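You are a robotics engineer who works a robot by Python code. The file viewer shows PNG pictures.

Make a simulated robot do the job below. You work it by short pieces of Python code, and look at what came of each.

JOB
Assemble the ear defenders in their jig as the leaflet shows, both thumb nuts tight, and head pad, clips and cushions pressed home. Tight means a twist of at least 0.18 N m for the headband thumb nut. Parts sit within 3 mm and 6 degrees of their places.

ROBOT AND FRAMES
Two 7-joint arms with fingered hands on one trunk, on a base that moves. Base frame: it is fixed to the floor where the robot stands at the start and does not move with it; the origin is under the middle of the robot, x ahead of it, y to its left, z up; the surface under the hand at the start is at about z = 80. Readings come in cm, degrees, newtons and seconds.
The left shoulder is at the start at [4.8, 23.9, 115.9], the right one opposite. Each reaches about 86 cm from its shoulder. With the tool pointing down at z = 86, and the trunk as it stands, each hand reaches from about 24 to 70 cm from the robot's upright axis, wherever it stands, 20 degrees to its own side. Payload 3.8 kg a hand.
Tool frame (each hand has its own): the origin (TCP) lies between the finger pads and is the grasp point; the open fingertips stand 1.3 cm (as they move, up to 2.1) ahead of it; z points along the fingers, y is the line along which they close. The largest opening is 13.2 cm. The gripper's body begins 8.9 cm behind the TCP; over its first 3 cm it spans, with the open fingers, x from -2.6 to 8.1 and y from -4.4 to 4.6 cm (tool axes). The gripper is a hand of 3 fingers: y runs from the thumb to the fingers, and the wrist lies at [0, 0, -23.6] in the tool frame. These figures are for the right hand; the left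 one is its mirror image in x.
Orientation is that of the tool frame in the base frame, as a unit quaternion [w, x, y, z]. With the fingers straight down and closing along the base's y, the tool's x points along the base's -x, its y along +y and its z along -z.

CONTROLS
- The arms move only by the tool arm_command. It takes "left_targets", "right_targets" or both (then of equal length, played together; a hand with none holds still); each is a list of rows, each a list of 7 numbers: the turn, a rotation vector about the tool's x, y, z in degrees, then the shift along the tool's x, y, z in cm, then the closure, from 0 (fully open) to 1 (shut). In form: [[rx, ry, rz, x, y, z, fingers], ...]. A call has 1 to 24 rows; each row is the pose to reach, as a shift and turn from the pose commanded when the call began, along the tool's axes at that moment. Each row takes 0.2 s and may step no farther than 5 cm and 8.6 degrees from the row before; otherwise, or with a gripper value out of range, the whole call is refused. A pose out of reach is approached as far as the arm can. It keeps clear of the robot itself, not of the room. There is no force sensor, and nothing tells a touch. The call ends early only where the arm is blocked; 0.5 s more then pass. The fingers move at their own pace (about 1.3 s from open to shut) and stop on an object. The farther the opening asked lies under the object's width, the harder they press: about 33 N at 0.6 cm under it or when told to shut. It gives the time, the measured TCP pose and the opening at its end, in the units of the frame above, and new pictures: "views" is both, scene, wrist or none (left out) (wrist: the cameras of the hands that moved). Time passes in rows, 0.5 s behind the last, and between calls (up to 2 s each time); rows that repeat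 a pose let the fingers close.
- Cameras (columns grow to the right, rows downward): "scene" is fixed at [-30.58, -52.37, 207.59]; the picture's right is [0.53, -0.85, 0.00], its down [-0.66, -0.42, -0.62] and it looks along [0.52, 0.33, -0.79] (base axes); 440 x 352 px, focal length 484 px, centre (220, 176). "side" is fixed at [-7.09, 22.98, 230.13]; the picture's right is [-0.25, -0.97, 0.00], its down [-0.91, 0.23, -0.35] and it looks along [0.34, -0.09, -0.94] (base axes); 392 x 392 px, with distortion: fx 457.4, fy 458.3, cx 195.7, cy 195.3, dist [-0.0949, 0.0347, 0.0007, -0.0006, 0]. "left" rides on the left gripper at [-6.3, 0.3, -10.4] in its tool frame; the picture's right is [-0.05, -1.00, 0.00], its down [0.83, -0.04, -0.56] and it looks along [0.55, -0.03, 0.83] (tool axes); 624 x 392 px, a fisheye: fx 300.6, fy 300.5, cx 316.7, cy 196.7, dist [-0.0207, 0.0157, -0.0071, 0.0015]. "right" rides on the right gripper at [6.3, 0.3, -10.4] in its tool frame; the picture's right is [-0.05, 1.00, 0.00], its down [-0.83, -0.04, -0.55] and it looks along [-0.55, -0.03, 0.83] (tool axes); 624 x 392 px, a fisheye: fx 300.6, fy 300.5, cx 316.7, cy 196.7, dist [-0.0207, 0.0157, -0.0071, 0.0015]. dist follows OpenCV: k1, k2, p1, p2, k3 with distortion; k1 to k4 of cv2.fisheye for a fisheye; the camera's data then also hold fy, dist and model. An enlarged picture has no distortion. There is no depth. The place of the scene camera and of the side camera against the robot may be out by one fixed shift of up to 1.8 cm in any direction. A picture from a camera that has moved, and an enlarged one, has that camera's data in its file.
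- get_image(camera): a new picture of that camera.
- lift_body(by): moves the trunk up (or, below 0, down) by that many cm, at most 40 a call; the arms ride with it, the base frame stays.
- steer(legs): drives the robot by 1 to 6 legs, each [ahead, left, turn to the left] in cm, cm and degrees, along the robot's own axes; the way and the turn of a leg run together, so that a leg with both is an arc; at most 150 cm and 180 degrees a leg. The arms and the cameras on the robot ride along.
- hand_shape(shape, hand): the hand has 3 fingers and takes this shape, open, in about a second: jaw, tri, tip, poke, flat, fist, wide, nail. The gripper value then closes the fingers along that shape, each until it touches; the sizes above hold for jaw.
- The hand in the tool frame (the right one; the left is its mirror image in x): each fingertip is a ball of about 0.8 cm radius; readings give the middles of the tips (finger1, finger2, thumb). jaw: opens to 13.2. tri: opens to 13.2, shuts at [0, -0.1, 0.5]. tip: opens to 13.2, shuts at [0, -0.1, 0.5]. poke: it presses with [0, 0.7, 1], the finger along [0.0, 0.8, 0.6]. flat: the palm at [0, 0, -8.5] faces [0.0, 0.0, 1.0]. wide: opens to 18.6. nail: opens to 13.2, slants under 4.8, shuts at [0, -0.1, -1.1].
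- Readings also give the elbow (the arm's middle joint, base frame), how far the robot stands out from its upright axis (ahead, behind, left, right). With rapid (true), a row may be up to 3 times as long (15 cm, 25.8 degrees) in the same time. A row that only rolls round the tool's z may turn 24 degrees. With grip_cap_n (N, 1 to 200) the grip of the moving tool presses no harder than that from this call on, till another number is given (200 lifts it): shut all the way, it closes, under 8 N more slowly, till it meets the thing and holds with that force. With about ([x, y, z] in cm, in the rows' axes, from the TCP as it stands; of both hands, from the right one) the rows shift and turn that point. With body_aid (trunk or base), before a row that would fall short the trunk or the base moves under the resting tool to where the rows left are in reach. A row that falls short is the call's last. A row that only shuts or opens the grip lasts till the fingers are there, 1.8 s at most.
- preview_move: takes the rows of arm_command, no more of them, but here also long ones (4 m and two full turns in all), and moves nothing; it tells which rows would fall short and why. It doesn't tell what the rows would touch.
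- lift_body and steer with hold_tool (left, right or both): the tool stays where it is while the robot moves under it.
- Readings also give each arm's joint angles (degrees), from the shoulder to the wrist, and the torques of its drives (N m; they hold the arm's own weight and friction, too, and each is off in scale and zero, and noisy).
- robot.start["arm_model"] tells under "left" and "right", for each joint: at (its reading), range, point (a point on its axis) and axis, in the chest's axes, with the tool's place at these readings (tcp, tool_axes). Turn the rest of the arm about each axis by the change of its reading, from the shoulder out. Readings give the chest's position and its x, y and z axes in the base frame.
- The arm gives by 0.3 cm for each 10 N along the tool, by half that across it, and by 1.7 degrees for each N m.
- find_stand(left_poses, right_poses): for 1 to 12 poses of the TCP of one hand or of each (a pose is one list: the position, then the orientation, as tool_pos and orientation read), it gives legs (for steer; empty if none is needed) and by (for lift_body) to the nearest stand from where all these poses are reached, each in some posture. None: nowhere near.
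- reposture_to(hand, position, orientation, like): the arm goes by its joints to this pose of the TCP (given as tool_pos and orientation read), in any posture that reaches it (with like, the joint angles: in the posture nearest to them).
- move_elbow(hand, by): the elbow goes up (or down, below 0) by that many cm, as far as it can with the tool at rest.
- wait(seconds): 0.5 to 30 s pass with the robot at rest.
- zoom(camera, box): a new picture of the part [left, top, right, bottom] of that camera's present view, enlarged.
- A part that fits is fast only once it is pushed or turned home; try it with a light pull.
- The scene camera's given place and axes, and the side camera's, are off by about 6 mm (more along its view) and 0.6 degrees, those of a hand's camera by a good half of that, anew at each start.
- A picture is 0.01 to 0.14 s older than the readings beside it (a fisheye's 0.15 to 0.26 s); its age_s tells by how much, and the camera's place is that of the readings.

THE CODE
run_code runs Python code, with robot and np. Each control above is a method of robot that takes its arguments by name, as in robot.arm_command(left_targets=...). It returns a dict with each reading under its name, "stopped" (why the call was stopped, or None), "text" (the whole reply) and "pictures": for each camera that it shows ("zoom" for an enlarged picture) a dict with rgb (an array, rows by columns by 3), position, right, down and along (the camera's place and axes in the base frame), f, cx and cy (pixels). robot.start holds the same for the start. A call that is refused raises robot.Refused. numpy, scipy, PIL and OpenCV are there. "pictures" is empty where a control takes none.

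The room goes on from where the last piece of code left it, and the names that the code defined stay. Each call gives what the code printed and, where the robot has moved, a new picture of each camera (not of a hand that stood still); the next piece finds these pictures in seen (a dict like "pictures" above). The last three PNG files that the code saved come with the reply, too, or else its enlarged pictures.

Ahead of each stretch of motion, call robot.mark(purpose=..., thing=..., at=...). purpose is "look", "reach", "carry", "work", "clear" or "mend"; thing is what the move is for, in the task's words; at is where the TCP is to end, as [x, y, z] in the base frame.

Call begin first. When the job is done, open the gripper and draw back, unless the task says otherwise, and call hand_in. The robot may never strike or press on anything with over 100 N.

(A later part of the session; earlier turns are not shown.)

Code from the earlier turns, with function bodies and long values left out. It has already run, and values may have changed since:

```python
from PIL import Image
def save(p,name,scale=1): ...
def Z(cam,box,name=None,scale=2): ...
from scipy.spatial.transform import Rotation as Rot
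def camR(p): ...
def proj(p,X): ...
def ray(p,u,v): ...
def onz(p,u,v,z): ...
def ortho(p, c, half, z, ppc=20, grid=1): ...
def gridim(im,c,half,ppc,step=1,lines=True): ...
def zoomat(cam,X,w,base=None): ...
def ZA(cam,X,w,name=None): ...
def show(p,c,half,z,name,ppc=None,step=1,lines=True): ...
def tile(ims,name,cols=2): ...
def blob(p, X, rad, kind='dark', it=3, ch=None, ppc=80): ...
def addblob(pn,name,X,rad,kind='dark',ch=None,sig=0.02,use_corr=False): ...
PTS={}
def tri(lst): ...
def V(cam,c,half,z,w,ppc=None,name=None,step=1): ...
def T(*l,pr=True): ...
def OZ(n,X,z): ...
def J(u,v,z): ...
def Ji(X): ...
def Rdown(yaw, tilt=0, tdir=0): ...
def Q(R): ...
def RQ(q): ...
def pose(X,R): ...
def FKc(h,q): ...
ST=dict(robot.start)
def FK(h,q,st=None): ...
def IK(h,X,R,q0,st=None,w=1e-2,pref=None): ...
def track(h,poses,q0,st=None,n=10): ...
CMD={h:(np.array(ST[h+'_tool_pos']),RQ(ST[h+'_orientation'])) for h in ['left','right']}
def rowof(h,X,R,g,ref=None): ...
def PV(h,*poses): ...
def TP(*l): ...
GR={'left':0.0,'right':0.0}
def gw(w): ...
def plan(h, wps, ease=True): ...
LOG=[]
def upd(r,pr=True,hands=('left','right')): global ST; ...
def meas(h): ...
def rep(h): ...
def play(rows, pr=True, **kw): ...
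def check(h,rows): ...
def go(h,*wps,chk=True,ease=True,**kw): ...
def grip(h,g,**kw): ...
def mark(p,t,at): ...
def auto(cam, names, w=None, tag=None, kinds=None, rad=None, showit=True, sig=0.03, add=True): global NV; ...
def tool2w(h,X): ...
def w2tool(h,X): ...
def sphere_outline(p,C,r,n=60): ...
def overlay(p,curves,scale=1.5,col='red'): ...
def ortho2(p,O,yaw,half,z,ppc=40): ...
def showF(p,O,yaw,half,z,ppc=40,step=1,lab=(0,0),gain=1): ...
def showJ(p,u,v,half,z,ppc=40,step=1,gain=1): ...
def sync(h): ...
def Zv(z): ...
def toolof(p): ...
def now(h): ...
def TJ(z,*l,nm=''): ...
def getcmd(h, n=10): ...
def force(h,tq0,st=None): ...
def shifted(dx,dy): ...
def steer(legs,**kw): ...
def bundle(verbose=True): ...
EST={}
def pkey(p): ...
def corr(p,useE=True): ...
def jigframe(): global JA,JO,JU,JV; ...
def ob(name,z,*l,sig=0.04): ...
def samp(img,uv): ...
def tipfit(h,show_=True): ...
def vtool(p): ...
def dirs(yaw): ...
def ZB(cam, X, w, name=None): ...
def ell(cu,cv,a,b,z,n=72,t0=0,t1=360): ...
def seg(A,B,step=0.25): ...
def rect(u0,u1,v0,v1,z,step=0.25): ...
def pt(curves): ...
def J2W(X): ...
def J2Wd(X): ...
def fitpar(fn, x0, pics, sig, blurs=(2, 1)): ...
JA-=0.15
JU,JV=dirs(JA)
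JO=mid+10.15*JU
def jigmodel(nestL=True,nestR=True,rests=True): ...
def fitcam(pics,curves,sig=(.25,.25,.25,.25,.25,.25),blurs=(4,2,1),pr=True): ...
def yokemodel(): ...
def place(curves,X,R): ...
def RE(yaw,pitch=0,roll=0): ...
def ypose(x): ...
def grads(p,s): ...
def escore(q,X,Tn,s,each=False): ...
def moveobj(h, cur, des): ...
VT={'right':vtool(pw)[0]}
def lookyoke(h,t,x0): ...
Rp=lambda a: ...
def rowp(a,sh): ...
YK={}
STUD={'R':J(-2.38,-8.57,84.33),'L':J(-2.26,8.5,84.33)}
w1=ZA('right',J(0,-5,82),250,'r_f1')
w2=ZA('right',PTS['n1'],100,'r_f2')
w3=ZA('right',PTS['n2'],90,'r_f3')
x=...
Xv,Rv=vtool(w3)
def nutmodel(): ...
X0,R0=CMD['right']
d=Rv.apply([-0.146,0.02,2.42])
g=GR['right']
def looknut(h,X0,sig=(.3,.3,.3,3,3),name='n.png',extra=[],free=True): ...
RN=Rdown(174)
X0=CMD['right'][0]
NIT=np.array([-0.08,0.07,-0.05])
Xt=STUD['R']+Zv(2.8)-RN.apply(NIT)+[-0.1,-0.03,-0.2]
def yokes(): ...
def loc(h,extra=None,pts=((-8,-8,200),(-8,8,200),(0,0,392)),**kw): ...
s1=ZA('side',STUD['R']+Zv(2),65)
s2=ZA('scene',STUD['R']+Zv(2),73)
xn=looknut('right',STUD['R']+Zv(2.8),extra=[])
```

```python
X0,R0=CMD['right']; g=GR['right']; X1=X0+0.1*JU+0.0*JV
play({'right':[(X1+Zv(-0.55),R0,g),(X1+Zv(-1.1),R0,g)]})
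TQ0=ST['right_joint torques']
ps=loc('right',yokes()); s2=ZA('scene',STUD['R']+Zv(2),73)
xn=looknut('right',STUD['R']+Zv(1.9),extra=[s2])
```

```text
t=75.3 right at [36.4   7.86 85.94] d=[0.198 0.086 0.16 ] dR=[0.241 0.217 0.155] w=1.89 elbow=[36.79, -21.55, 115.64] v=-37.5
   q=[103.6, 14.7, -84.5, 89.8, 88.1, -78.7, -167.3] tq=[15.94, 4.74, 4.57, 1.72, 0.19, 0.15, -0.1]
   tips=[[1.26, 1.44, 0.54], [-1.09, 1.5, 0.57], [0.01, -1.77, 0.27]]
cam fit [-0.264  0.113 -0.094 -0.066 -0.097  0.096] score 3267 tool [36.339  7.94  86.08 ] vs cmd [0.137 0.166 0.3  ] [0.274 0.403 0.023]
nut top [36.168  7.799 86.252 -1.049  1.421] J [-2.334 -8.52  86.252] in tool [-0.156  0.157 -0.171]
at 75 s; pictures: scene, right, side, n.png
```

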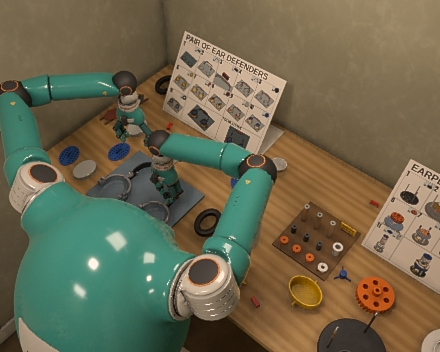

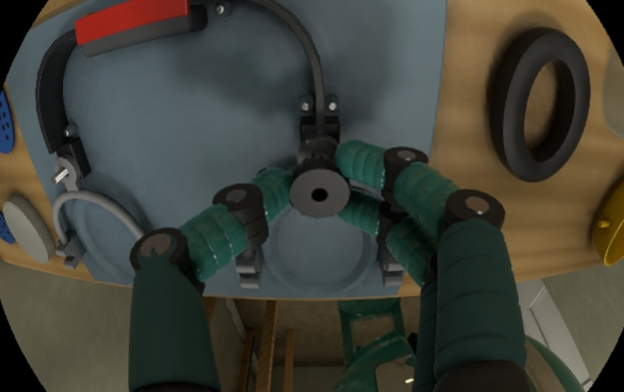

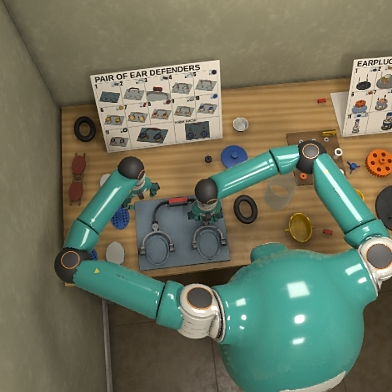

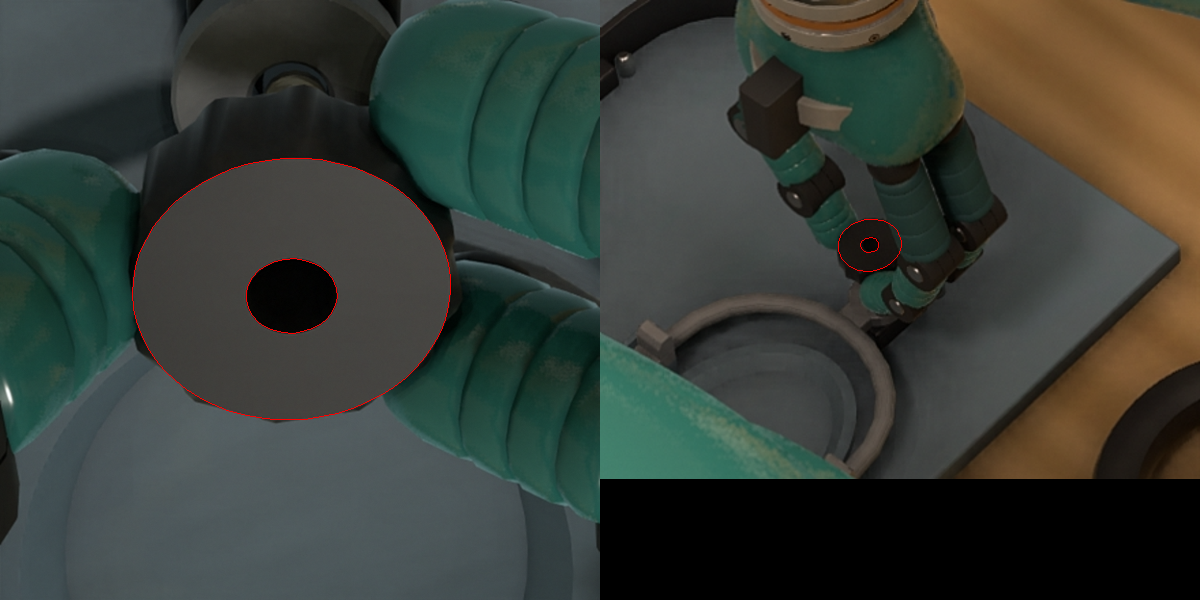

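```python
X0,R0=CMD['right']; X1=X0-0.07*JU-0.09*JV
play({'right':[(X1+Zv(-0.1),R0,g),(X1+Zv(-0.4),R0,g),(X1+Zv(-0.7),R0,g)]})
print('force',force('right',TQ0))
ps=loc('right',yokes()); s2=ZA('scene',STUD['R']+Zv(2),73)
xn=looknut('right',STUD['R']+Zv(1.3),extra=[s2])
```

```text
t=76.2 right at [36.12  7.95 85.29] d=[-0.001  0.256  0.21 ] dR=[-0.229  0.012  0.269] w=1.9 elbow=[37.0, -21.09, 115.04] v=-37.0
   q=[103.2, 14.3, -85.2, 89.8, 87.3, -78.5, -166.9] tq=[16.17, 4.79, 5.13, 0.5, 0.1, -0.01, -0.06]
   tips=[[1.26, 1.44, 0.54], [-1.09, 1.5, 0.57], [0.01, -1.77, 0.27]]
force [-1.001 -0.163 -0.979  0.147 -0.105  0.049]
cam fit [-0.122 -0.051  0.049  0.106 -0.124 -0.007] score 3406 tool [36.199  7.821 85.263] vs cmd [0.079 0.127 0.183] [-0.032 -0.16   0.162]
nut top [36.033  7.677 85.45  -1.845  1.031] J [-2.452 -8.659 85.45 ] in tool [-0.151  0.16  -0.187]
at 76 s; pictures: scene, right, side, n.png
```

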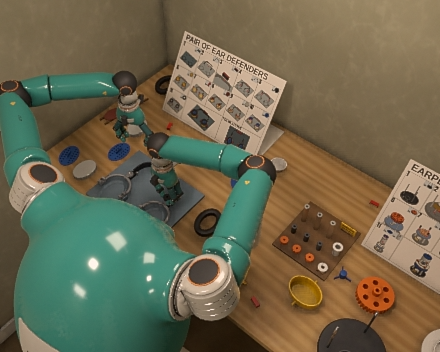

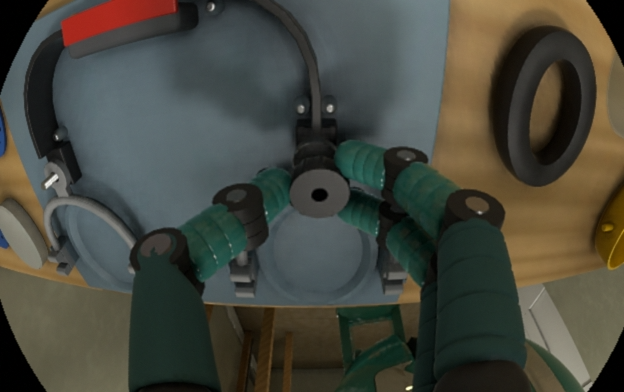

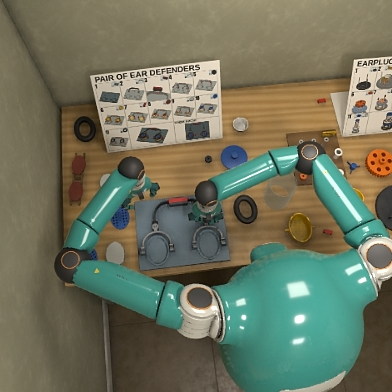

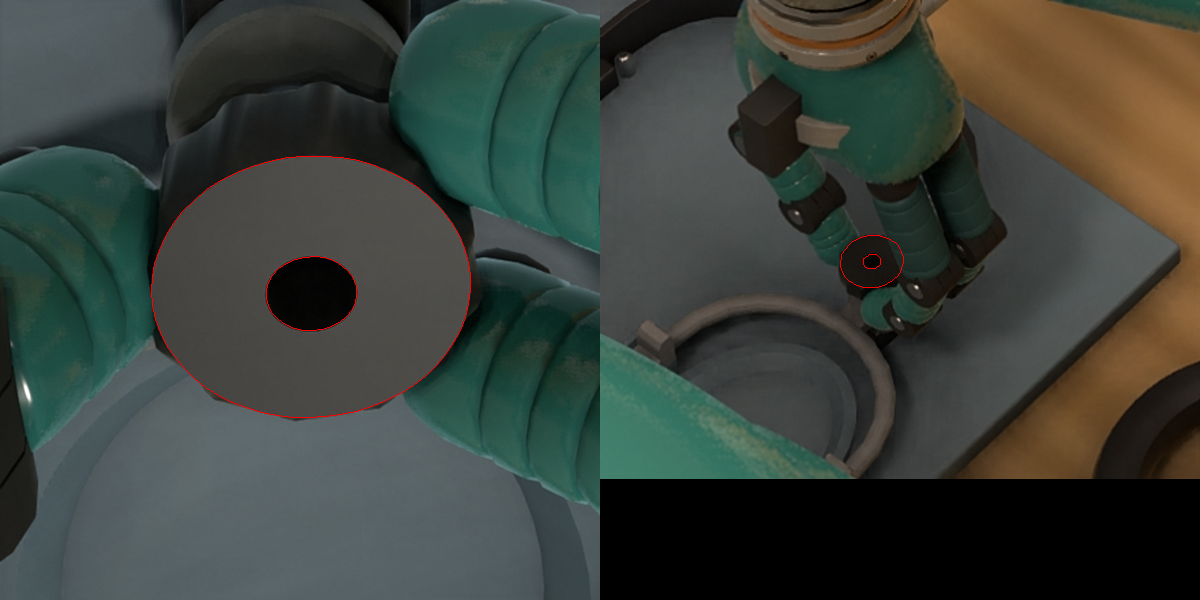

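```python
X0,R0=CMD['right']; X1=X0+0.04*JU+0.05*JV
play({'right':[(X1+Zv(-0.3),R0,g),(X1+Zv(-0.6),R0,g)]})
print('force',force('right',TQ0))
ps=loc('right',yokes()); s2=ZA('scene',STUD['R']+Zv(2),73)
xn=looknut('right',STUD['R']+Zv(0.7),extra=[s2])
```

```text
t=76.9 right at [36.24  7.91 84.85] d=[0.073 0.172 0.37 ] dR=[-0.229  0.012  0.269] w=1.93 elbow=[36.88, -21.63, 114.7] v=-37.6
   q=[102.8, 14.0, -85.4, 89.4, 86.9, -78.3, -167.0] tq=[13.07, 2.31, 2.46, 0.39, -0.07, 0.44, -0.11]
   tips=[[1.25, 1.48, 0.35], [-1.09, 1.5, 0.57], [0.01, -1.77, 0.27]]
force [-0.61  -3.042  9.626  0.337  0.065 -0.009]
cam fit [-0.067 -0.023  0.123  0.033 -0.162  0.045] score 3488 tool [36.209  7.874 84.822] vs cmd [0.043 0.136 0.342] [-0.009 -0.111  0.132]
nut top [36.083  7.745 85.16  -1.086 -0.14 ] J [-2.411 -8.586 85.16 ] in tool [-0.111  0.142 -0.338]
at 77 s; pictures: scene, right, side, n.png
```

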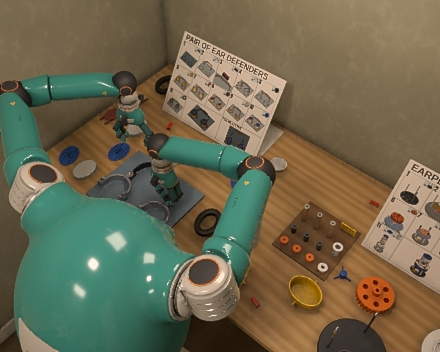

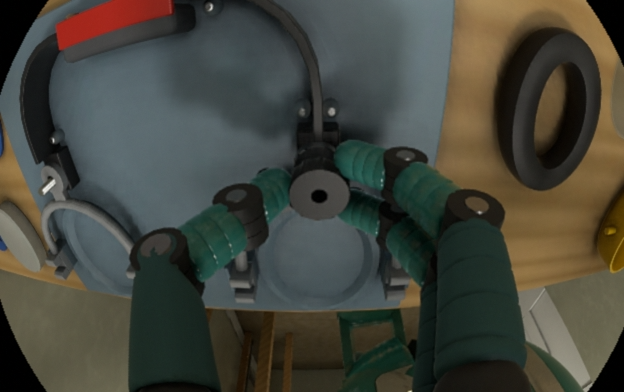

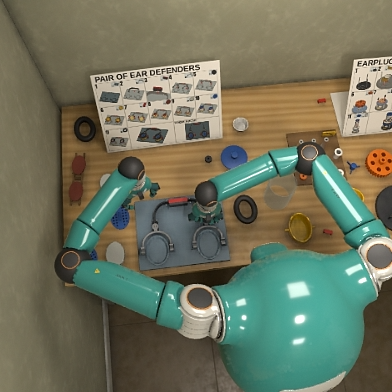

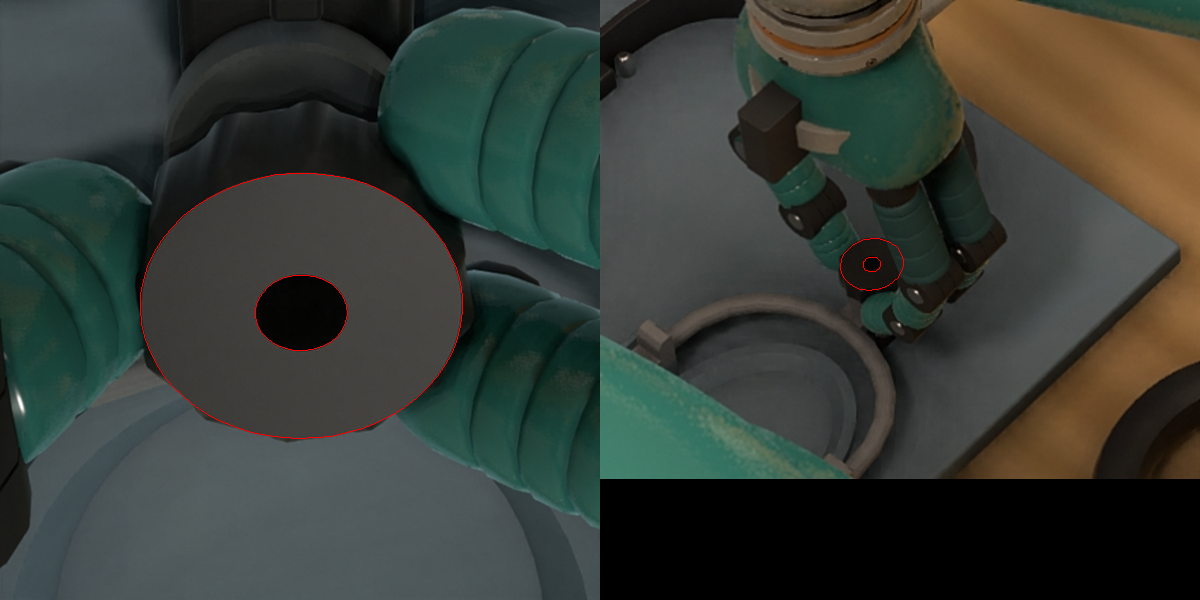

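```python
def roll(h,deg,dz=0,about=(0,0,0),step=23.5,pre=[],post=[],g=None,pr=True,**kw):
    # turn about the tool's z (clockwise from above for deg>0) round a point of the tool; dz: up
    g=GR[h] if g is None else g; n=max(1,int(np.ceil(abs(deg)/step-1e-6))); a=np.array(about,float)
    rows=[[0,0,0,0,0,0,float(x)] for x in pre]+[[0,0,deg*k/n,0,0,-dz*k/n,g] for k in range(1,n+1)]
    rows+=[rows[-1][:6]+[float(x)] for x in post]
    if a.any(): kw['about']=[float(x) for x in a]
    r=robot.arm_command(**{h+'_targets':rows},**kw); LOG.append(r['text']); X0,R0=CMD[h]; Rz=Rot.from_euler('z',deg,degrees=True)
    CMD[h]=(X0+R0.apply(a-Rz.apply(a)+[0,0,-dz]),R0*Rz); GR[h]=rows[-1][6]; upd(r,False)
    if r.get('stopped') or 'short' in r['text']: print(r['text'])
    if pr: rep(h)
    return r
AB=(-0.05,0.11,0)
mark('work','thumb nut',CMD['right'][0])
try: roll('right',164,0.05,AB)
except robot.Refused as e:
    print('refused:',e)
```

```text
t=78.8 right at [36.75  7.44 84.73] d=[ 0.675 -0.077  0.2  ] dR=[-0.054 -0.695 -0.016] w=1.36 elbow=[36.99, -22.12, 113.23] v=-38.1
   q=[99.8, 14.4, -82.4, 89.9, 83.4, -81.4, -3.2] tq=[11.05, -2.37, 2.7, 4.91, 3.05, 0.29, 0.04]
   tips=[[1.26, 1.53, 0.48], [-1.22, 0.37, 0.07], [0.01, -0.94, 0.12]]
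at 79 s; pictures: scene, right, side
```

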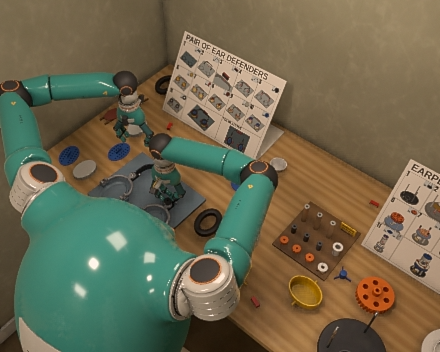

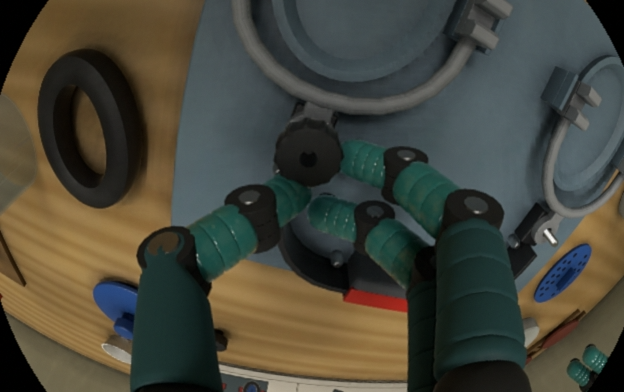

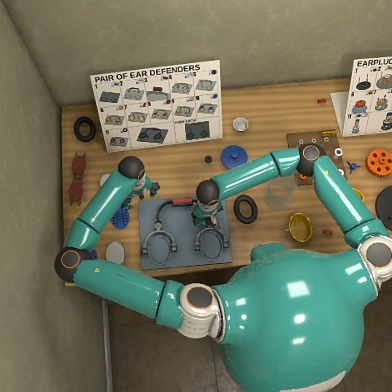

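```python
print('force',force('right',TQ0))
s1=ZA('side',J(-4,0,82),110,'s_g1'); s2=ZA('scene',STUD['R'],73,'c_g1'); r1=ZA('right',STUD['R'],150,'r_g1'); l1=ZA('left',J(-7,8.5,82),170,'l_g1')
tile([overlay(corr(s1),jigmodel()+yokes(),2),Image.fromarray(s2['rgb']).resize((880,704),Image.BICUBIC),overlay(corr(r1),[],1.2),overlay(corr(l1),jigmodel()+yokes(),1.2)],'m.png')
```

```text
force [12.812 -0.866  6.605  0.339  0.14   0.139]
at 79 s; pictures: m.png
```

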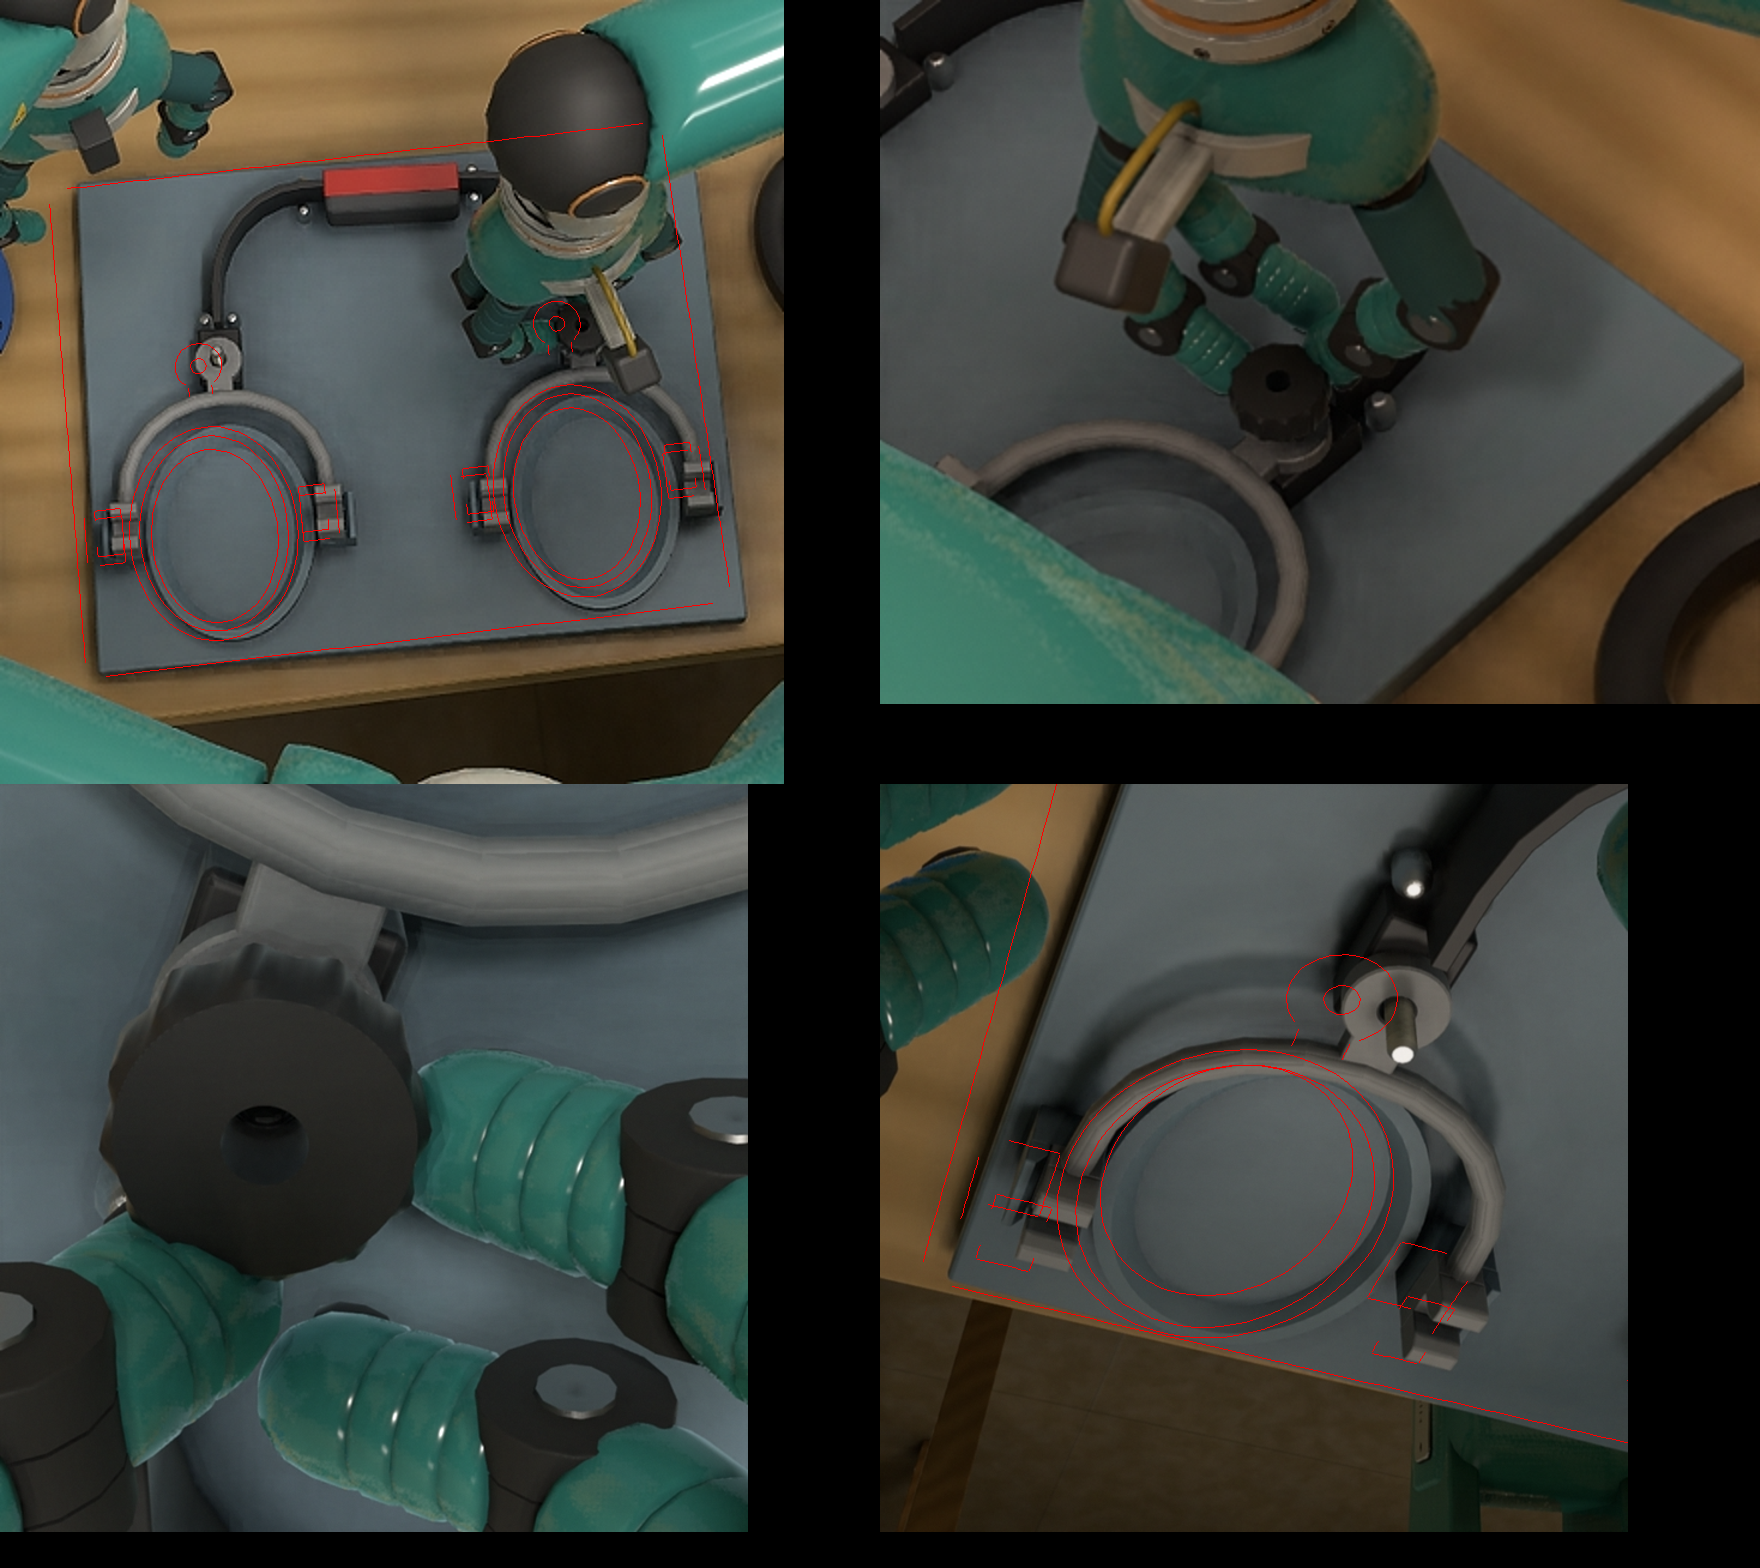

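```python
X0,R0=CMD['right']; mark('mend','thumb nut',X0+Zv(1))
play({'right':[(X0+Zv(0.35),R0,gw(4.4)),(X0+Zv(0.8),R0,gw(4.4)),(X0+Zv(1.3),R0,gw(4.4)),(X0+Zv(1.3),R0,gw(4.4))]})
def setjig(x):
    global JO,JA,JU,JV
    JO=np.array([x[0],x[1],0.]); JA=x[2]; JU,JV=dirs(JA)
def refitjig(x0=None,sig=(.5,.5,1),blurs=(6,3,2,1),**kw):
    old=np.r_[JO[:2],JA]; ps=[ZA('side',J(-6,7,82),70),ZA('side',J(-6,-7,82),70),ZA('side',J(2,0,82),105),ZA('scene',J(2,0,82),125)]
    def fn(x): setjig(x); return jigmodel(**kw)
    x=fitpar(fn,old if x0 is None else x0,ps,sig,blurs); setjig(x); print('jig',x,'moved',x-old); return ps
ps=refitjig(np.r_[JO[:2]+[-0.25,-1.1],JA-1.8])
tile([overlay(corr(p),jigmodel(),2) for p in ps[:2]],'m.png')
```

```text
t=79.9 right at [36.11  7.61 85.85] d=[0.035 0.093 0.02 ] dR=[-0.114 -0.01   0.098] w=4.45 elbow=[36.99, -21.93, 113.63] v=-37.9
   q=[100.6, 14.6, -81.4, 90.9, 84.7, -82.4, -2.5] tq=[16.11, 4.35, 4.95, 0.89, 0.22, 0.01, -0.14]
   tips=[[1.21, 3.01, 0.58], [-1.29, 2.97, 0.51], [0.02, -3.19, 0.39]]
jig [39.158 14.862 -9.591] moved [-0.458 -1.071 -1.936]
at 80 s; pictures: scene, right, side, m.png
```

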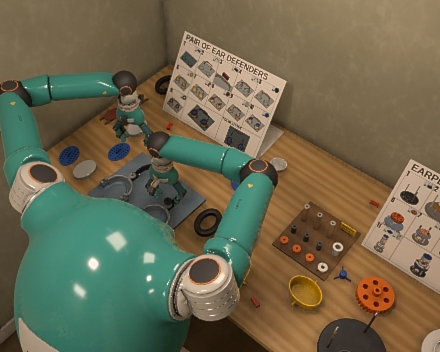

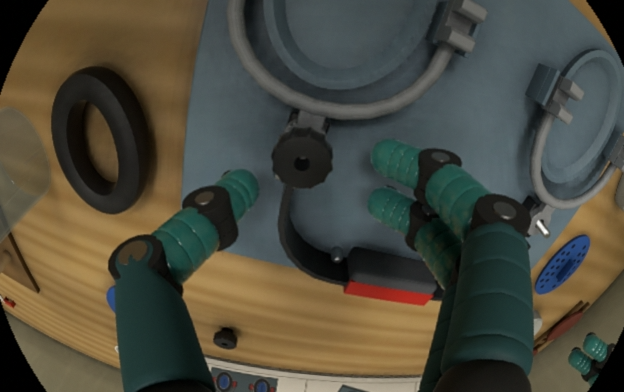

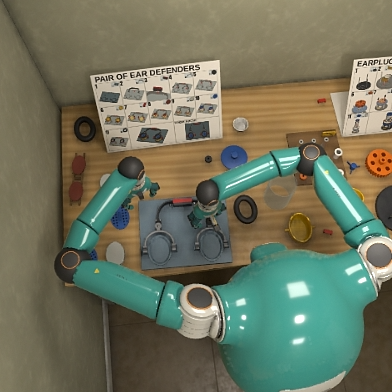

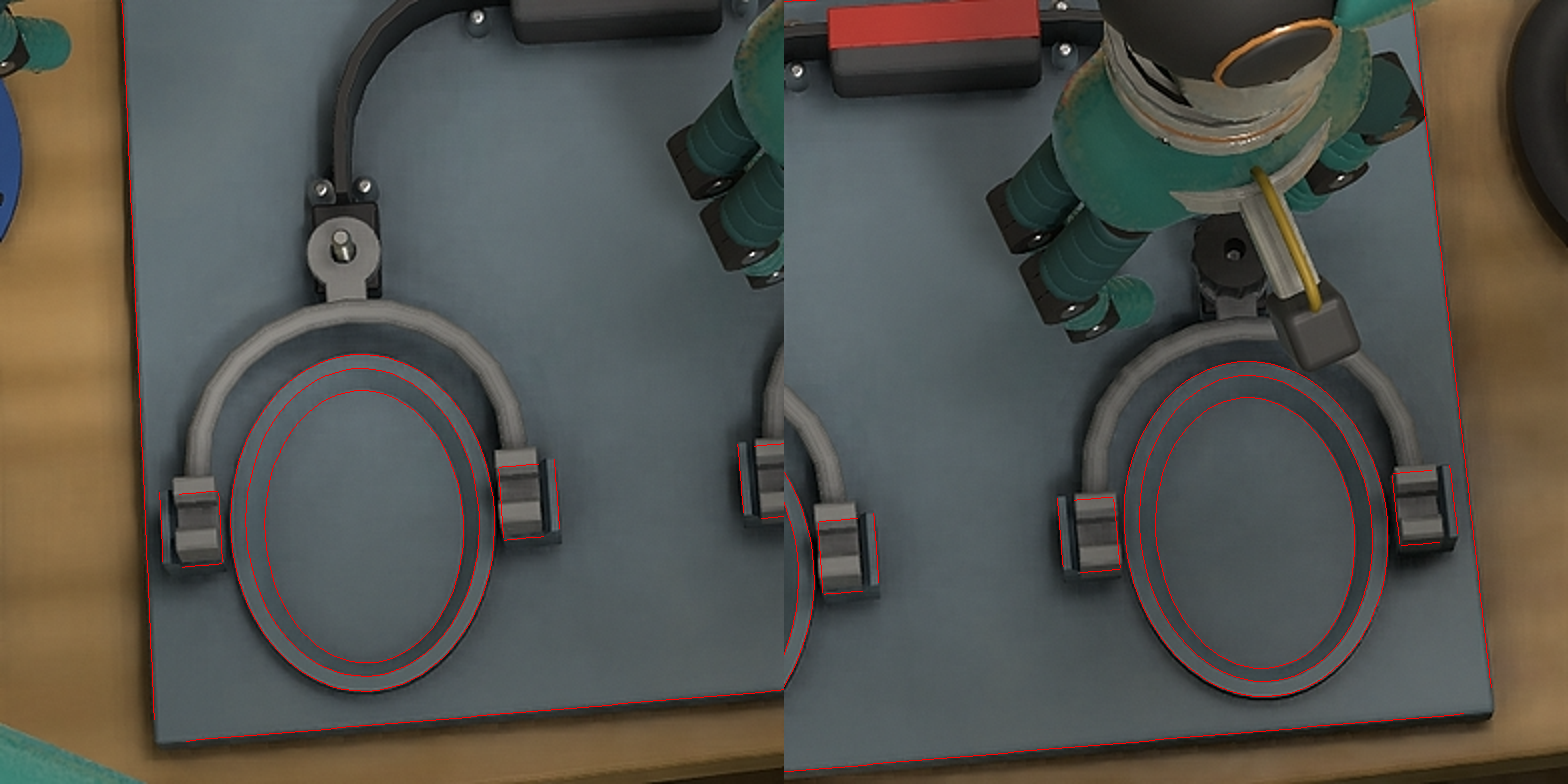

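```python
ps=loc('right',None,pts=((-9,-8,200),(-8,8,200),(0,0,392)))
sl_=ZA('side',J(-6,8,82),70); sr_=ZA('side',J(-6,-8,82),70)
for t,vv,p in [('L',8.5,[sl_,ps[1]]),('R',-8.55,[sr_,ps[0]])]:
    YK[t]=fitpar(lambda x:place(yokemodel(),*ypose(x)),np.r_[J(-10.1,vv,82.45),JA,0,0],p,[.2,.2,.2,1,2,2],blurs=(4,2,1)); print(t,Ji(YK[t][:3]),YK[t][3:]-[JA,0,0])
s2=ZA('scene',J(-2.3,-8.6,85),73); s1=ZA('side',J(-2.3,-8.6,85),65)
xn=looknut('right',J(-2.3,-8.6,85),extra=[s2,s1])
def bandcurves(du,dv,z):
    c=[]
    for s in (1,-1):
        for r in (4.2,4.6): 
            t=np.radians(np.linspace(0,90,25)); c.append(np.c_[1.4+du+r*np.sin(t),dv+s*(4.13+r*np.cos(t)),np.full(25,z)]); c.append(seg((-0.5+du,dv+s*(4.13+r),z),(1.4+du,dv+s*(4.13+r),z),.15))
    return [J2W(x) for x in c]
pb=ZA('right',J(3,-7,83),150)
xb=fitpar(lambda x:bandcurves(*x),[0,0,83.35],[pb,sl_,s2,ps[2]],[.1,.1,.3],blurs=(3,2,1)); print('band',xb)
tile([overlay(corr(pb),bandcurves(*xb),1.2),overlay(corr(sl_),bandcurves(*xb),1.9)],'m.png')
```

```text
cam fit [ 0.117 -0.114  0.139 -0.032  0.017 -0.141] score 2629 tool [35.943  7.528 85.807] vs cmd [-0.133  0.011 -0.023] [-0.158 -0.079  0.211]
L [-10.022   8.538  82.446] [ 0.124 -0.238  0.05 ]
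R [-10.319  -8.517  82.426] [-0.059 -1.036 -0.256]
nut top [35.218  6.884 85.14   0.654  0.171] J [-2.556 -8.523 85.14 ] in tool [ 0.828 -0.503  0.668]
band [-0.047 -0.037 83.525]
at 80 s; pictures: n.png, m.png
```

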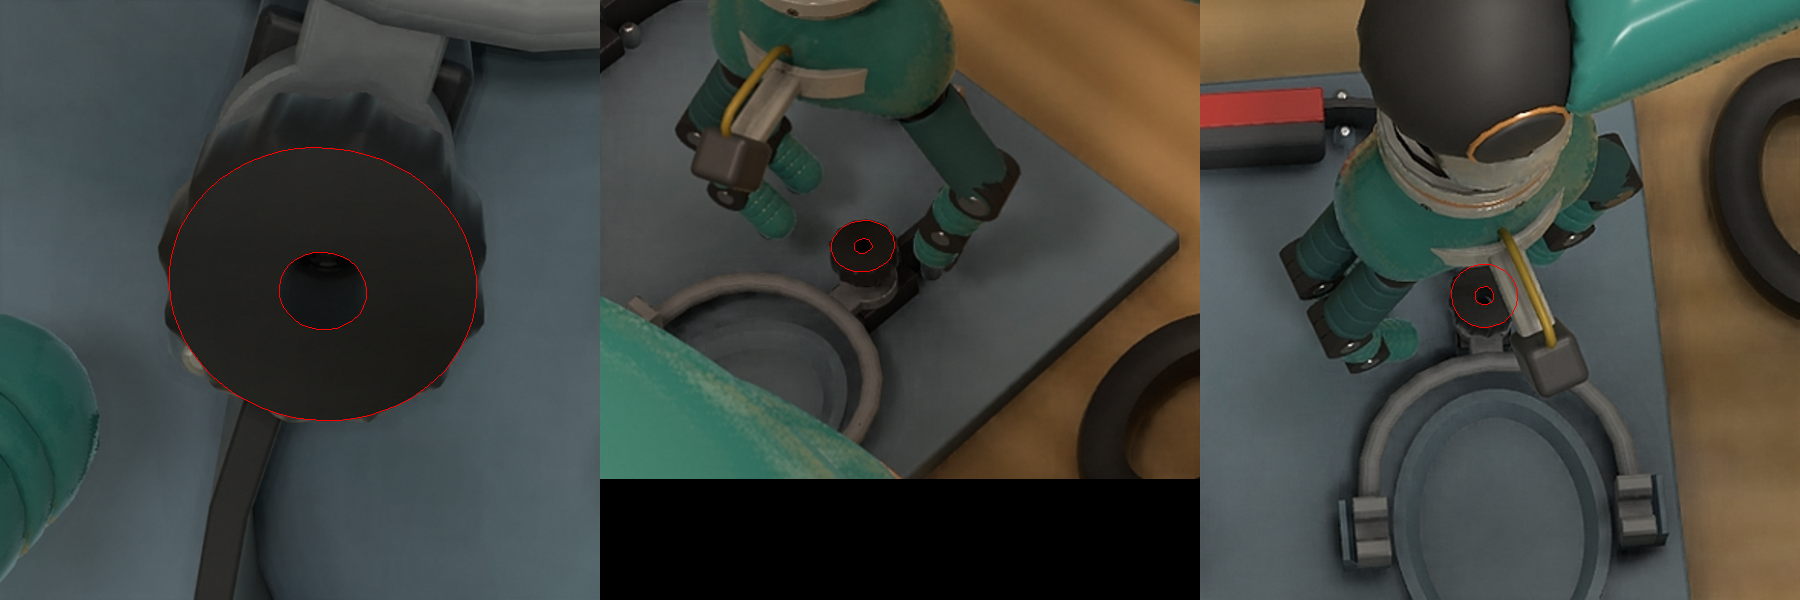

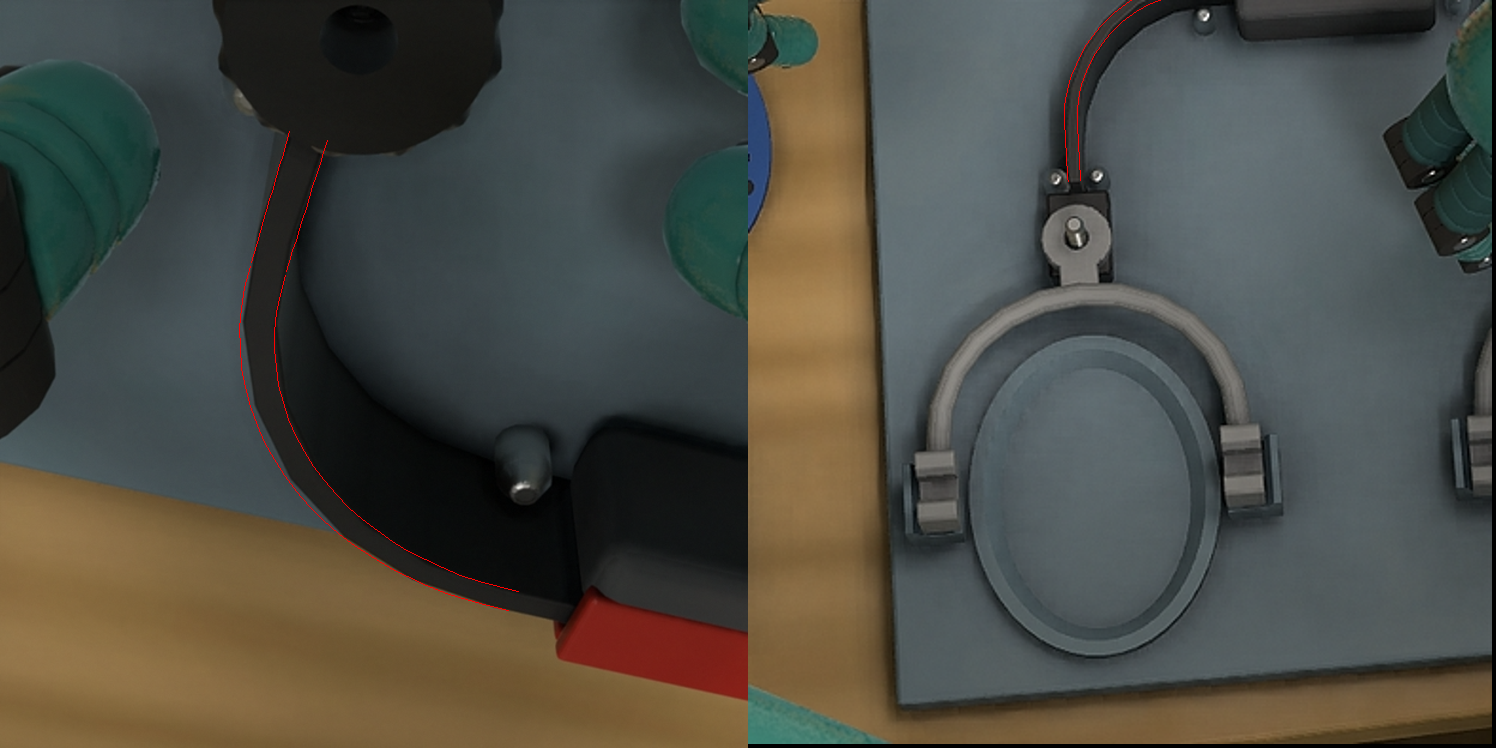

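```python
NT=xn[:3].copy(); X0,R0=CMD['right']; Xv=VT['right']
tgt=NT-R0.apply([-0.08,0.13,0])+Zv(0.18); d=tgt-Xv; print(d)
mark('work','thumb nut',X0+d)
play({'right':[(X0+d*[1,1,0.2],R0,gw(4.4)),(X0+d,R0,gw(3.2)),(X0+d,R0,1.0)]},grip_cap_n=15)
TQ0=[16.11,4.35,4.95,0.89,0.15,0.05,-0.08]; print('force',force('right',TQ0))
ps=loc('right',None); xn=looknut('right',NT,extra=[ZA('scene',NT,73)])
```

```text
[-0.781 -0.786 -0.487]
t=81.7 right at [35.44  6.65 85.35] d=[ 0.146 -0.081  0.007] dR=[-0.114 -0.01   0.098] w=1.78 elbow=[37.27, -22.74, 113.64] v=-37.4
   q=[99.8, 15.7, -81.9, 93.5, 83.9, -82.1, -1.0] tq=[15.02, 4.27, 4.75, 1.88, 0.15, 0.15, -0.09]
   tips=[[1.19, 1.76, 0.56], [-1.23, 1.61, 0.51], [-0.09, -1.91, 0.4]]
force [ 0.737  0.163  1.834 -0.128  0.117 -0.018]
cam fit [ 0.216 -0.122  0.01   0.081  0.049 -0.127] score 2661 tool [35.234  6.801 85.347] vs cmd [-0.061  0.07   0.004] [-0.237  0.032  0.197]
nut top [35.222  6.884 85.161  0.92  -0.125] J [-2.552 -8.522 85.161] in tool [-0.003  0.084  0.186]
at 82 s; pictures: scene, right, side, n.png
```

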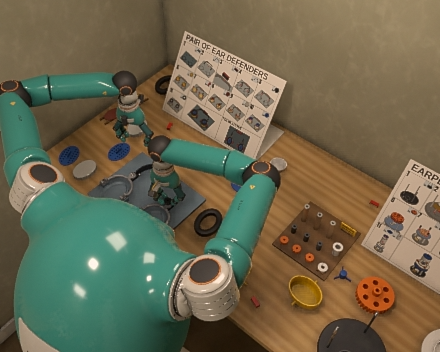

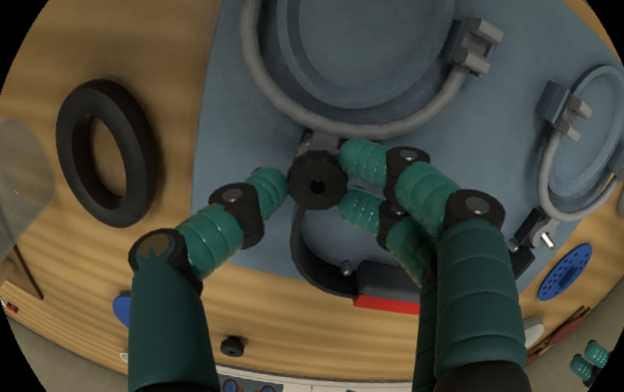

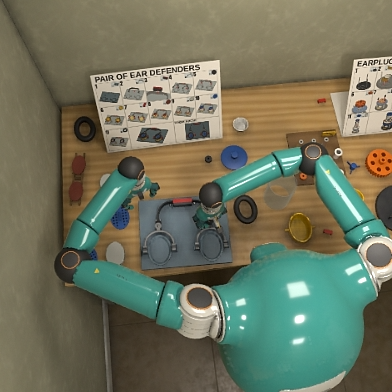

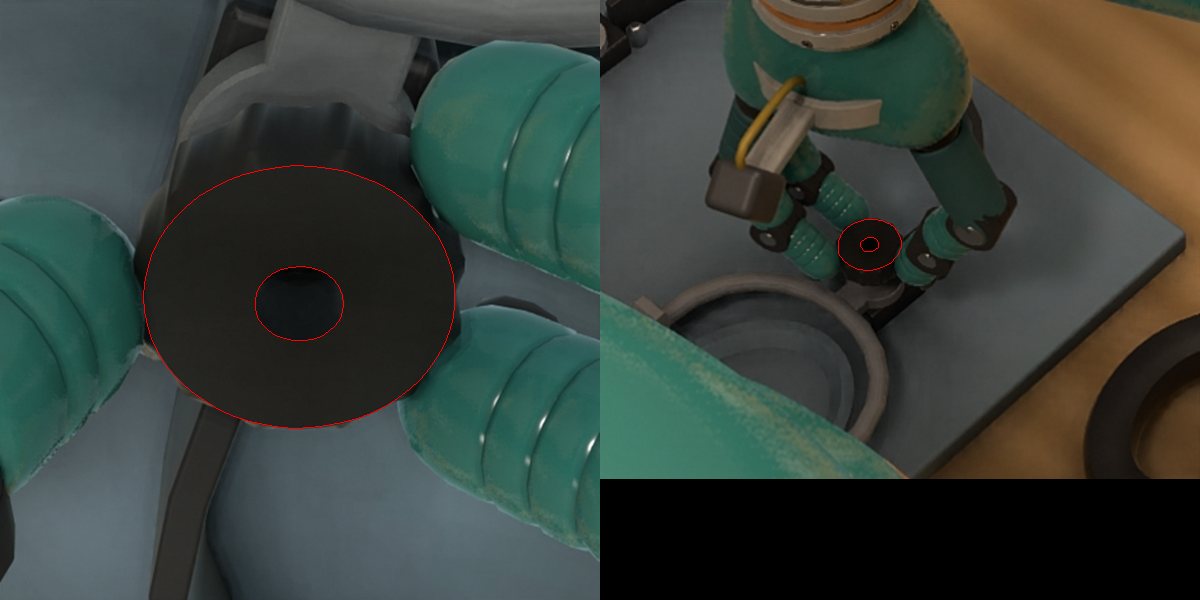

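```python
def ribs(p,xn):
    # phase of the 12 ribs (deg, 0..30) in the world, from the outline on the far side of the top face
    q=corr(p); a=np.arange(0,360,1.); r=np.radians(a); g=p['rgb'].astype(float); g=g[...,1]+g[...,2]
    v=samp(g,proj(q,xn[:3]+np.c_[1.24*np.cos(r),1.24*np.sin(r),-0.15+0*r]))
    return v
AB=(0,0.1,0)
roll('right',70,-0.05,AB); print('force',force('right',TQ0))
ps=loc('right',None); xn=looknut('right',NT,extra=[ZA('scene',NT,73)])
```

```text
t=82.9 right at [35.05  6.83 85.08] d=[-0.14   0.05  -0.213] dR=[ 0.042 -0.156 -0.101] w=1.75 elbow=[36.91, -22.98, 112.25] v=-37.7
   q=[97.7, 15.4, -80.0, 94.0, 81.7, -83.9, 69.4] tq=[16.0, 4.75, 4.96, 1.35, -0.11, 0.27, -0.09]
   tips=[[1.16, 1.63, 0.45], [-1.26, 1.56, 0.47], [0.0, -1.73, 0.43]]
force [-0.579 -0.468  0.739 -0.129  0.07  -0.015]
cam fit [-0.321  0.057 -0.048  0.559  0.512 -1.107] score 952 tool [35.02   6.635 85.325] vs cmd [-0.17  -0.145  0.033] [0.505 0.303 1.066]
nut top [35.226  6.707 85.109 -0.577  0.56 ] J [-2.519 -8.696 85.109] in tool [-0.046  0.213  0.216]
at 83 s; pictures: scene, right, side, n.png
```

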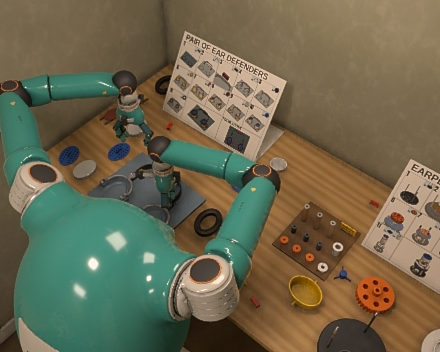

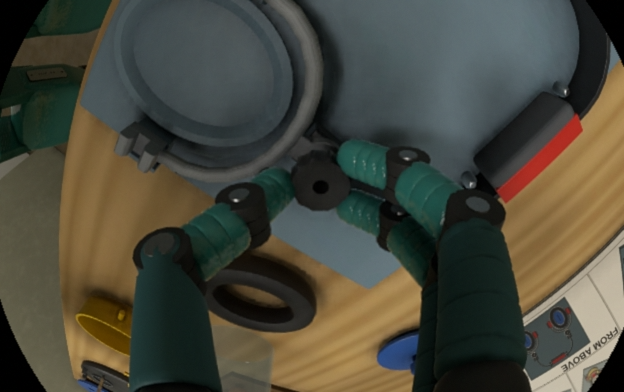

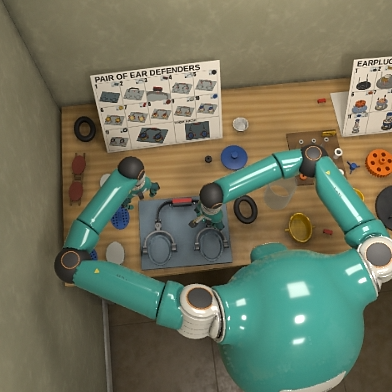

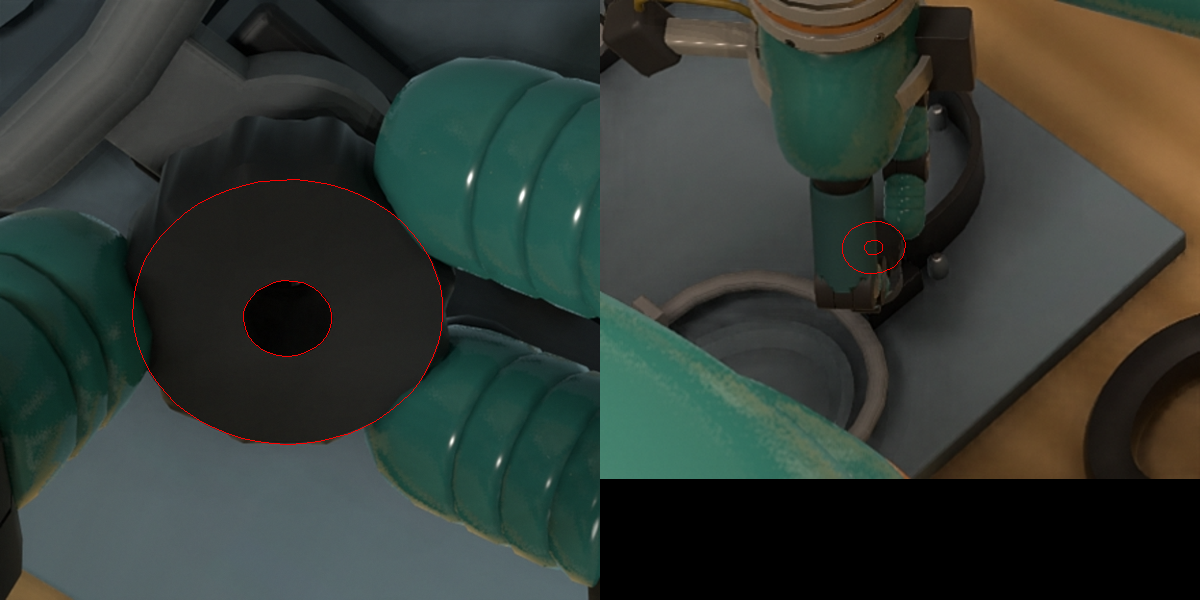

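```python
EST.pop(pkey(ps[0]),None)
roll('right',94,-0.05,AB); print('force',force('right',TQ0))
def loc(h,extra=None,**kw):
    ps=[robot.zoom(camera=h,box=b)['pictures']['zoom'] for b in ([20,0,240,200],[200,0,424,200],[384,0,604,200],[40,120,260,330],[364,120,584,330])]
    for p in ps: p['cam']=h
    fitcam(ps,jigmodel(**kw)+(extra if extra is not None else [])); VT[h]=vtool(ps[0])[0]; return ps
def statics(): return yokes()+bandcurves(*xb)+[J2W(c) for c in rect(5.1,6.4,-3.2,3.2,83.85)]
ps=loc('right',statics()); xn=looknut('right',NT,extra=[ZA('scene',NT,73)])
```

```text
t=84.4 right at [35.07  6.98 85.24] d=[-0.163  0.061 -0.003] dR=[ 0.163 -0.197 -0.122] w=1.75 elbow=[36.98, -22.82, 110.28] v=-37.5
   q=[93.9, 14.3, -75.7, 93.8, 78.1, -88.7, 162.5] tq=[15.36, 3.89, 4.01, 2.17, 0.43, -0.31, -0.02]
   tips=[[1.16, 1.63, 0.45], [-1.26, 1.56, 0.47], [0.0, -1.73, 0.43]]
force [2.322 1.578 0.948 0.018 0.278 0.047]
cam fit [-0.196 -0.126  0.001 -0.011  0.079 -0.101] score 2038 tool [35.188  7.061 85.215] vs cmd [-0.045  0.141 -0.027] [-0.003 -0.044  0.03 ]
nut top [35.303  6.866 85.086 -0.552  0.002] J [-2.469 -8.526 85.086] in tool [0.018 0.225 0.129]
at 84 s; pictures: scene, right, side, n.png
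```

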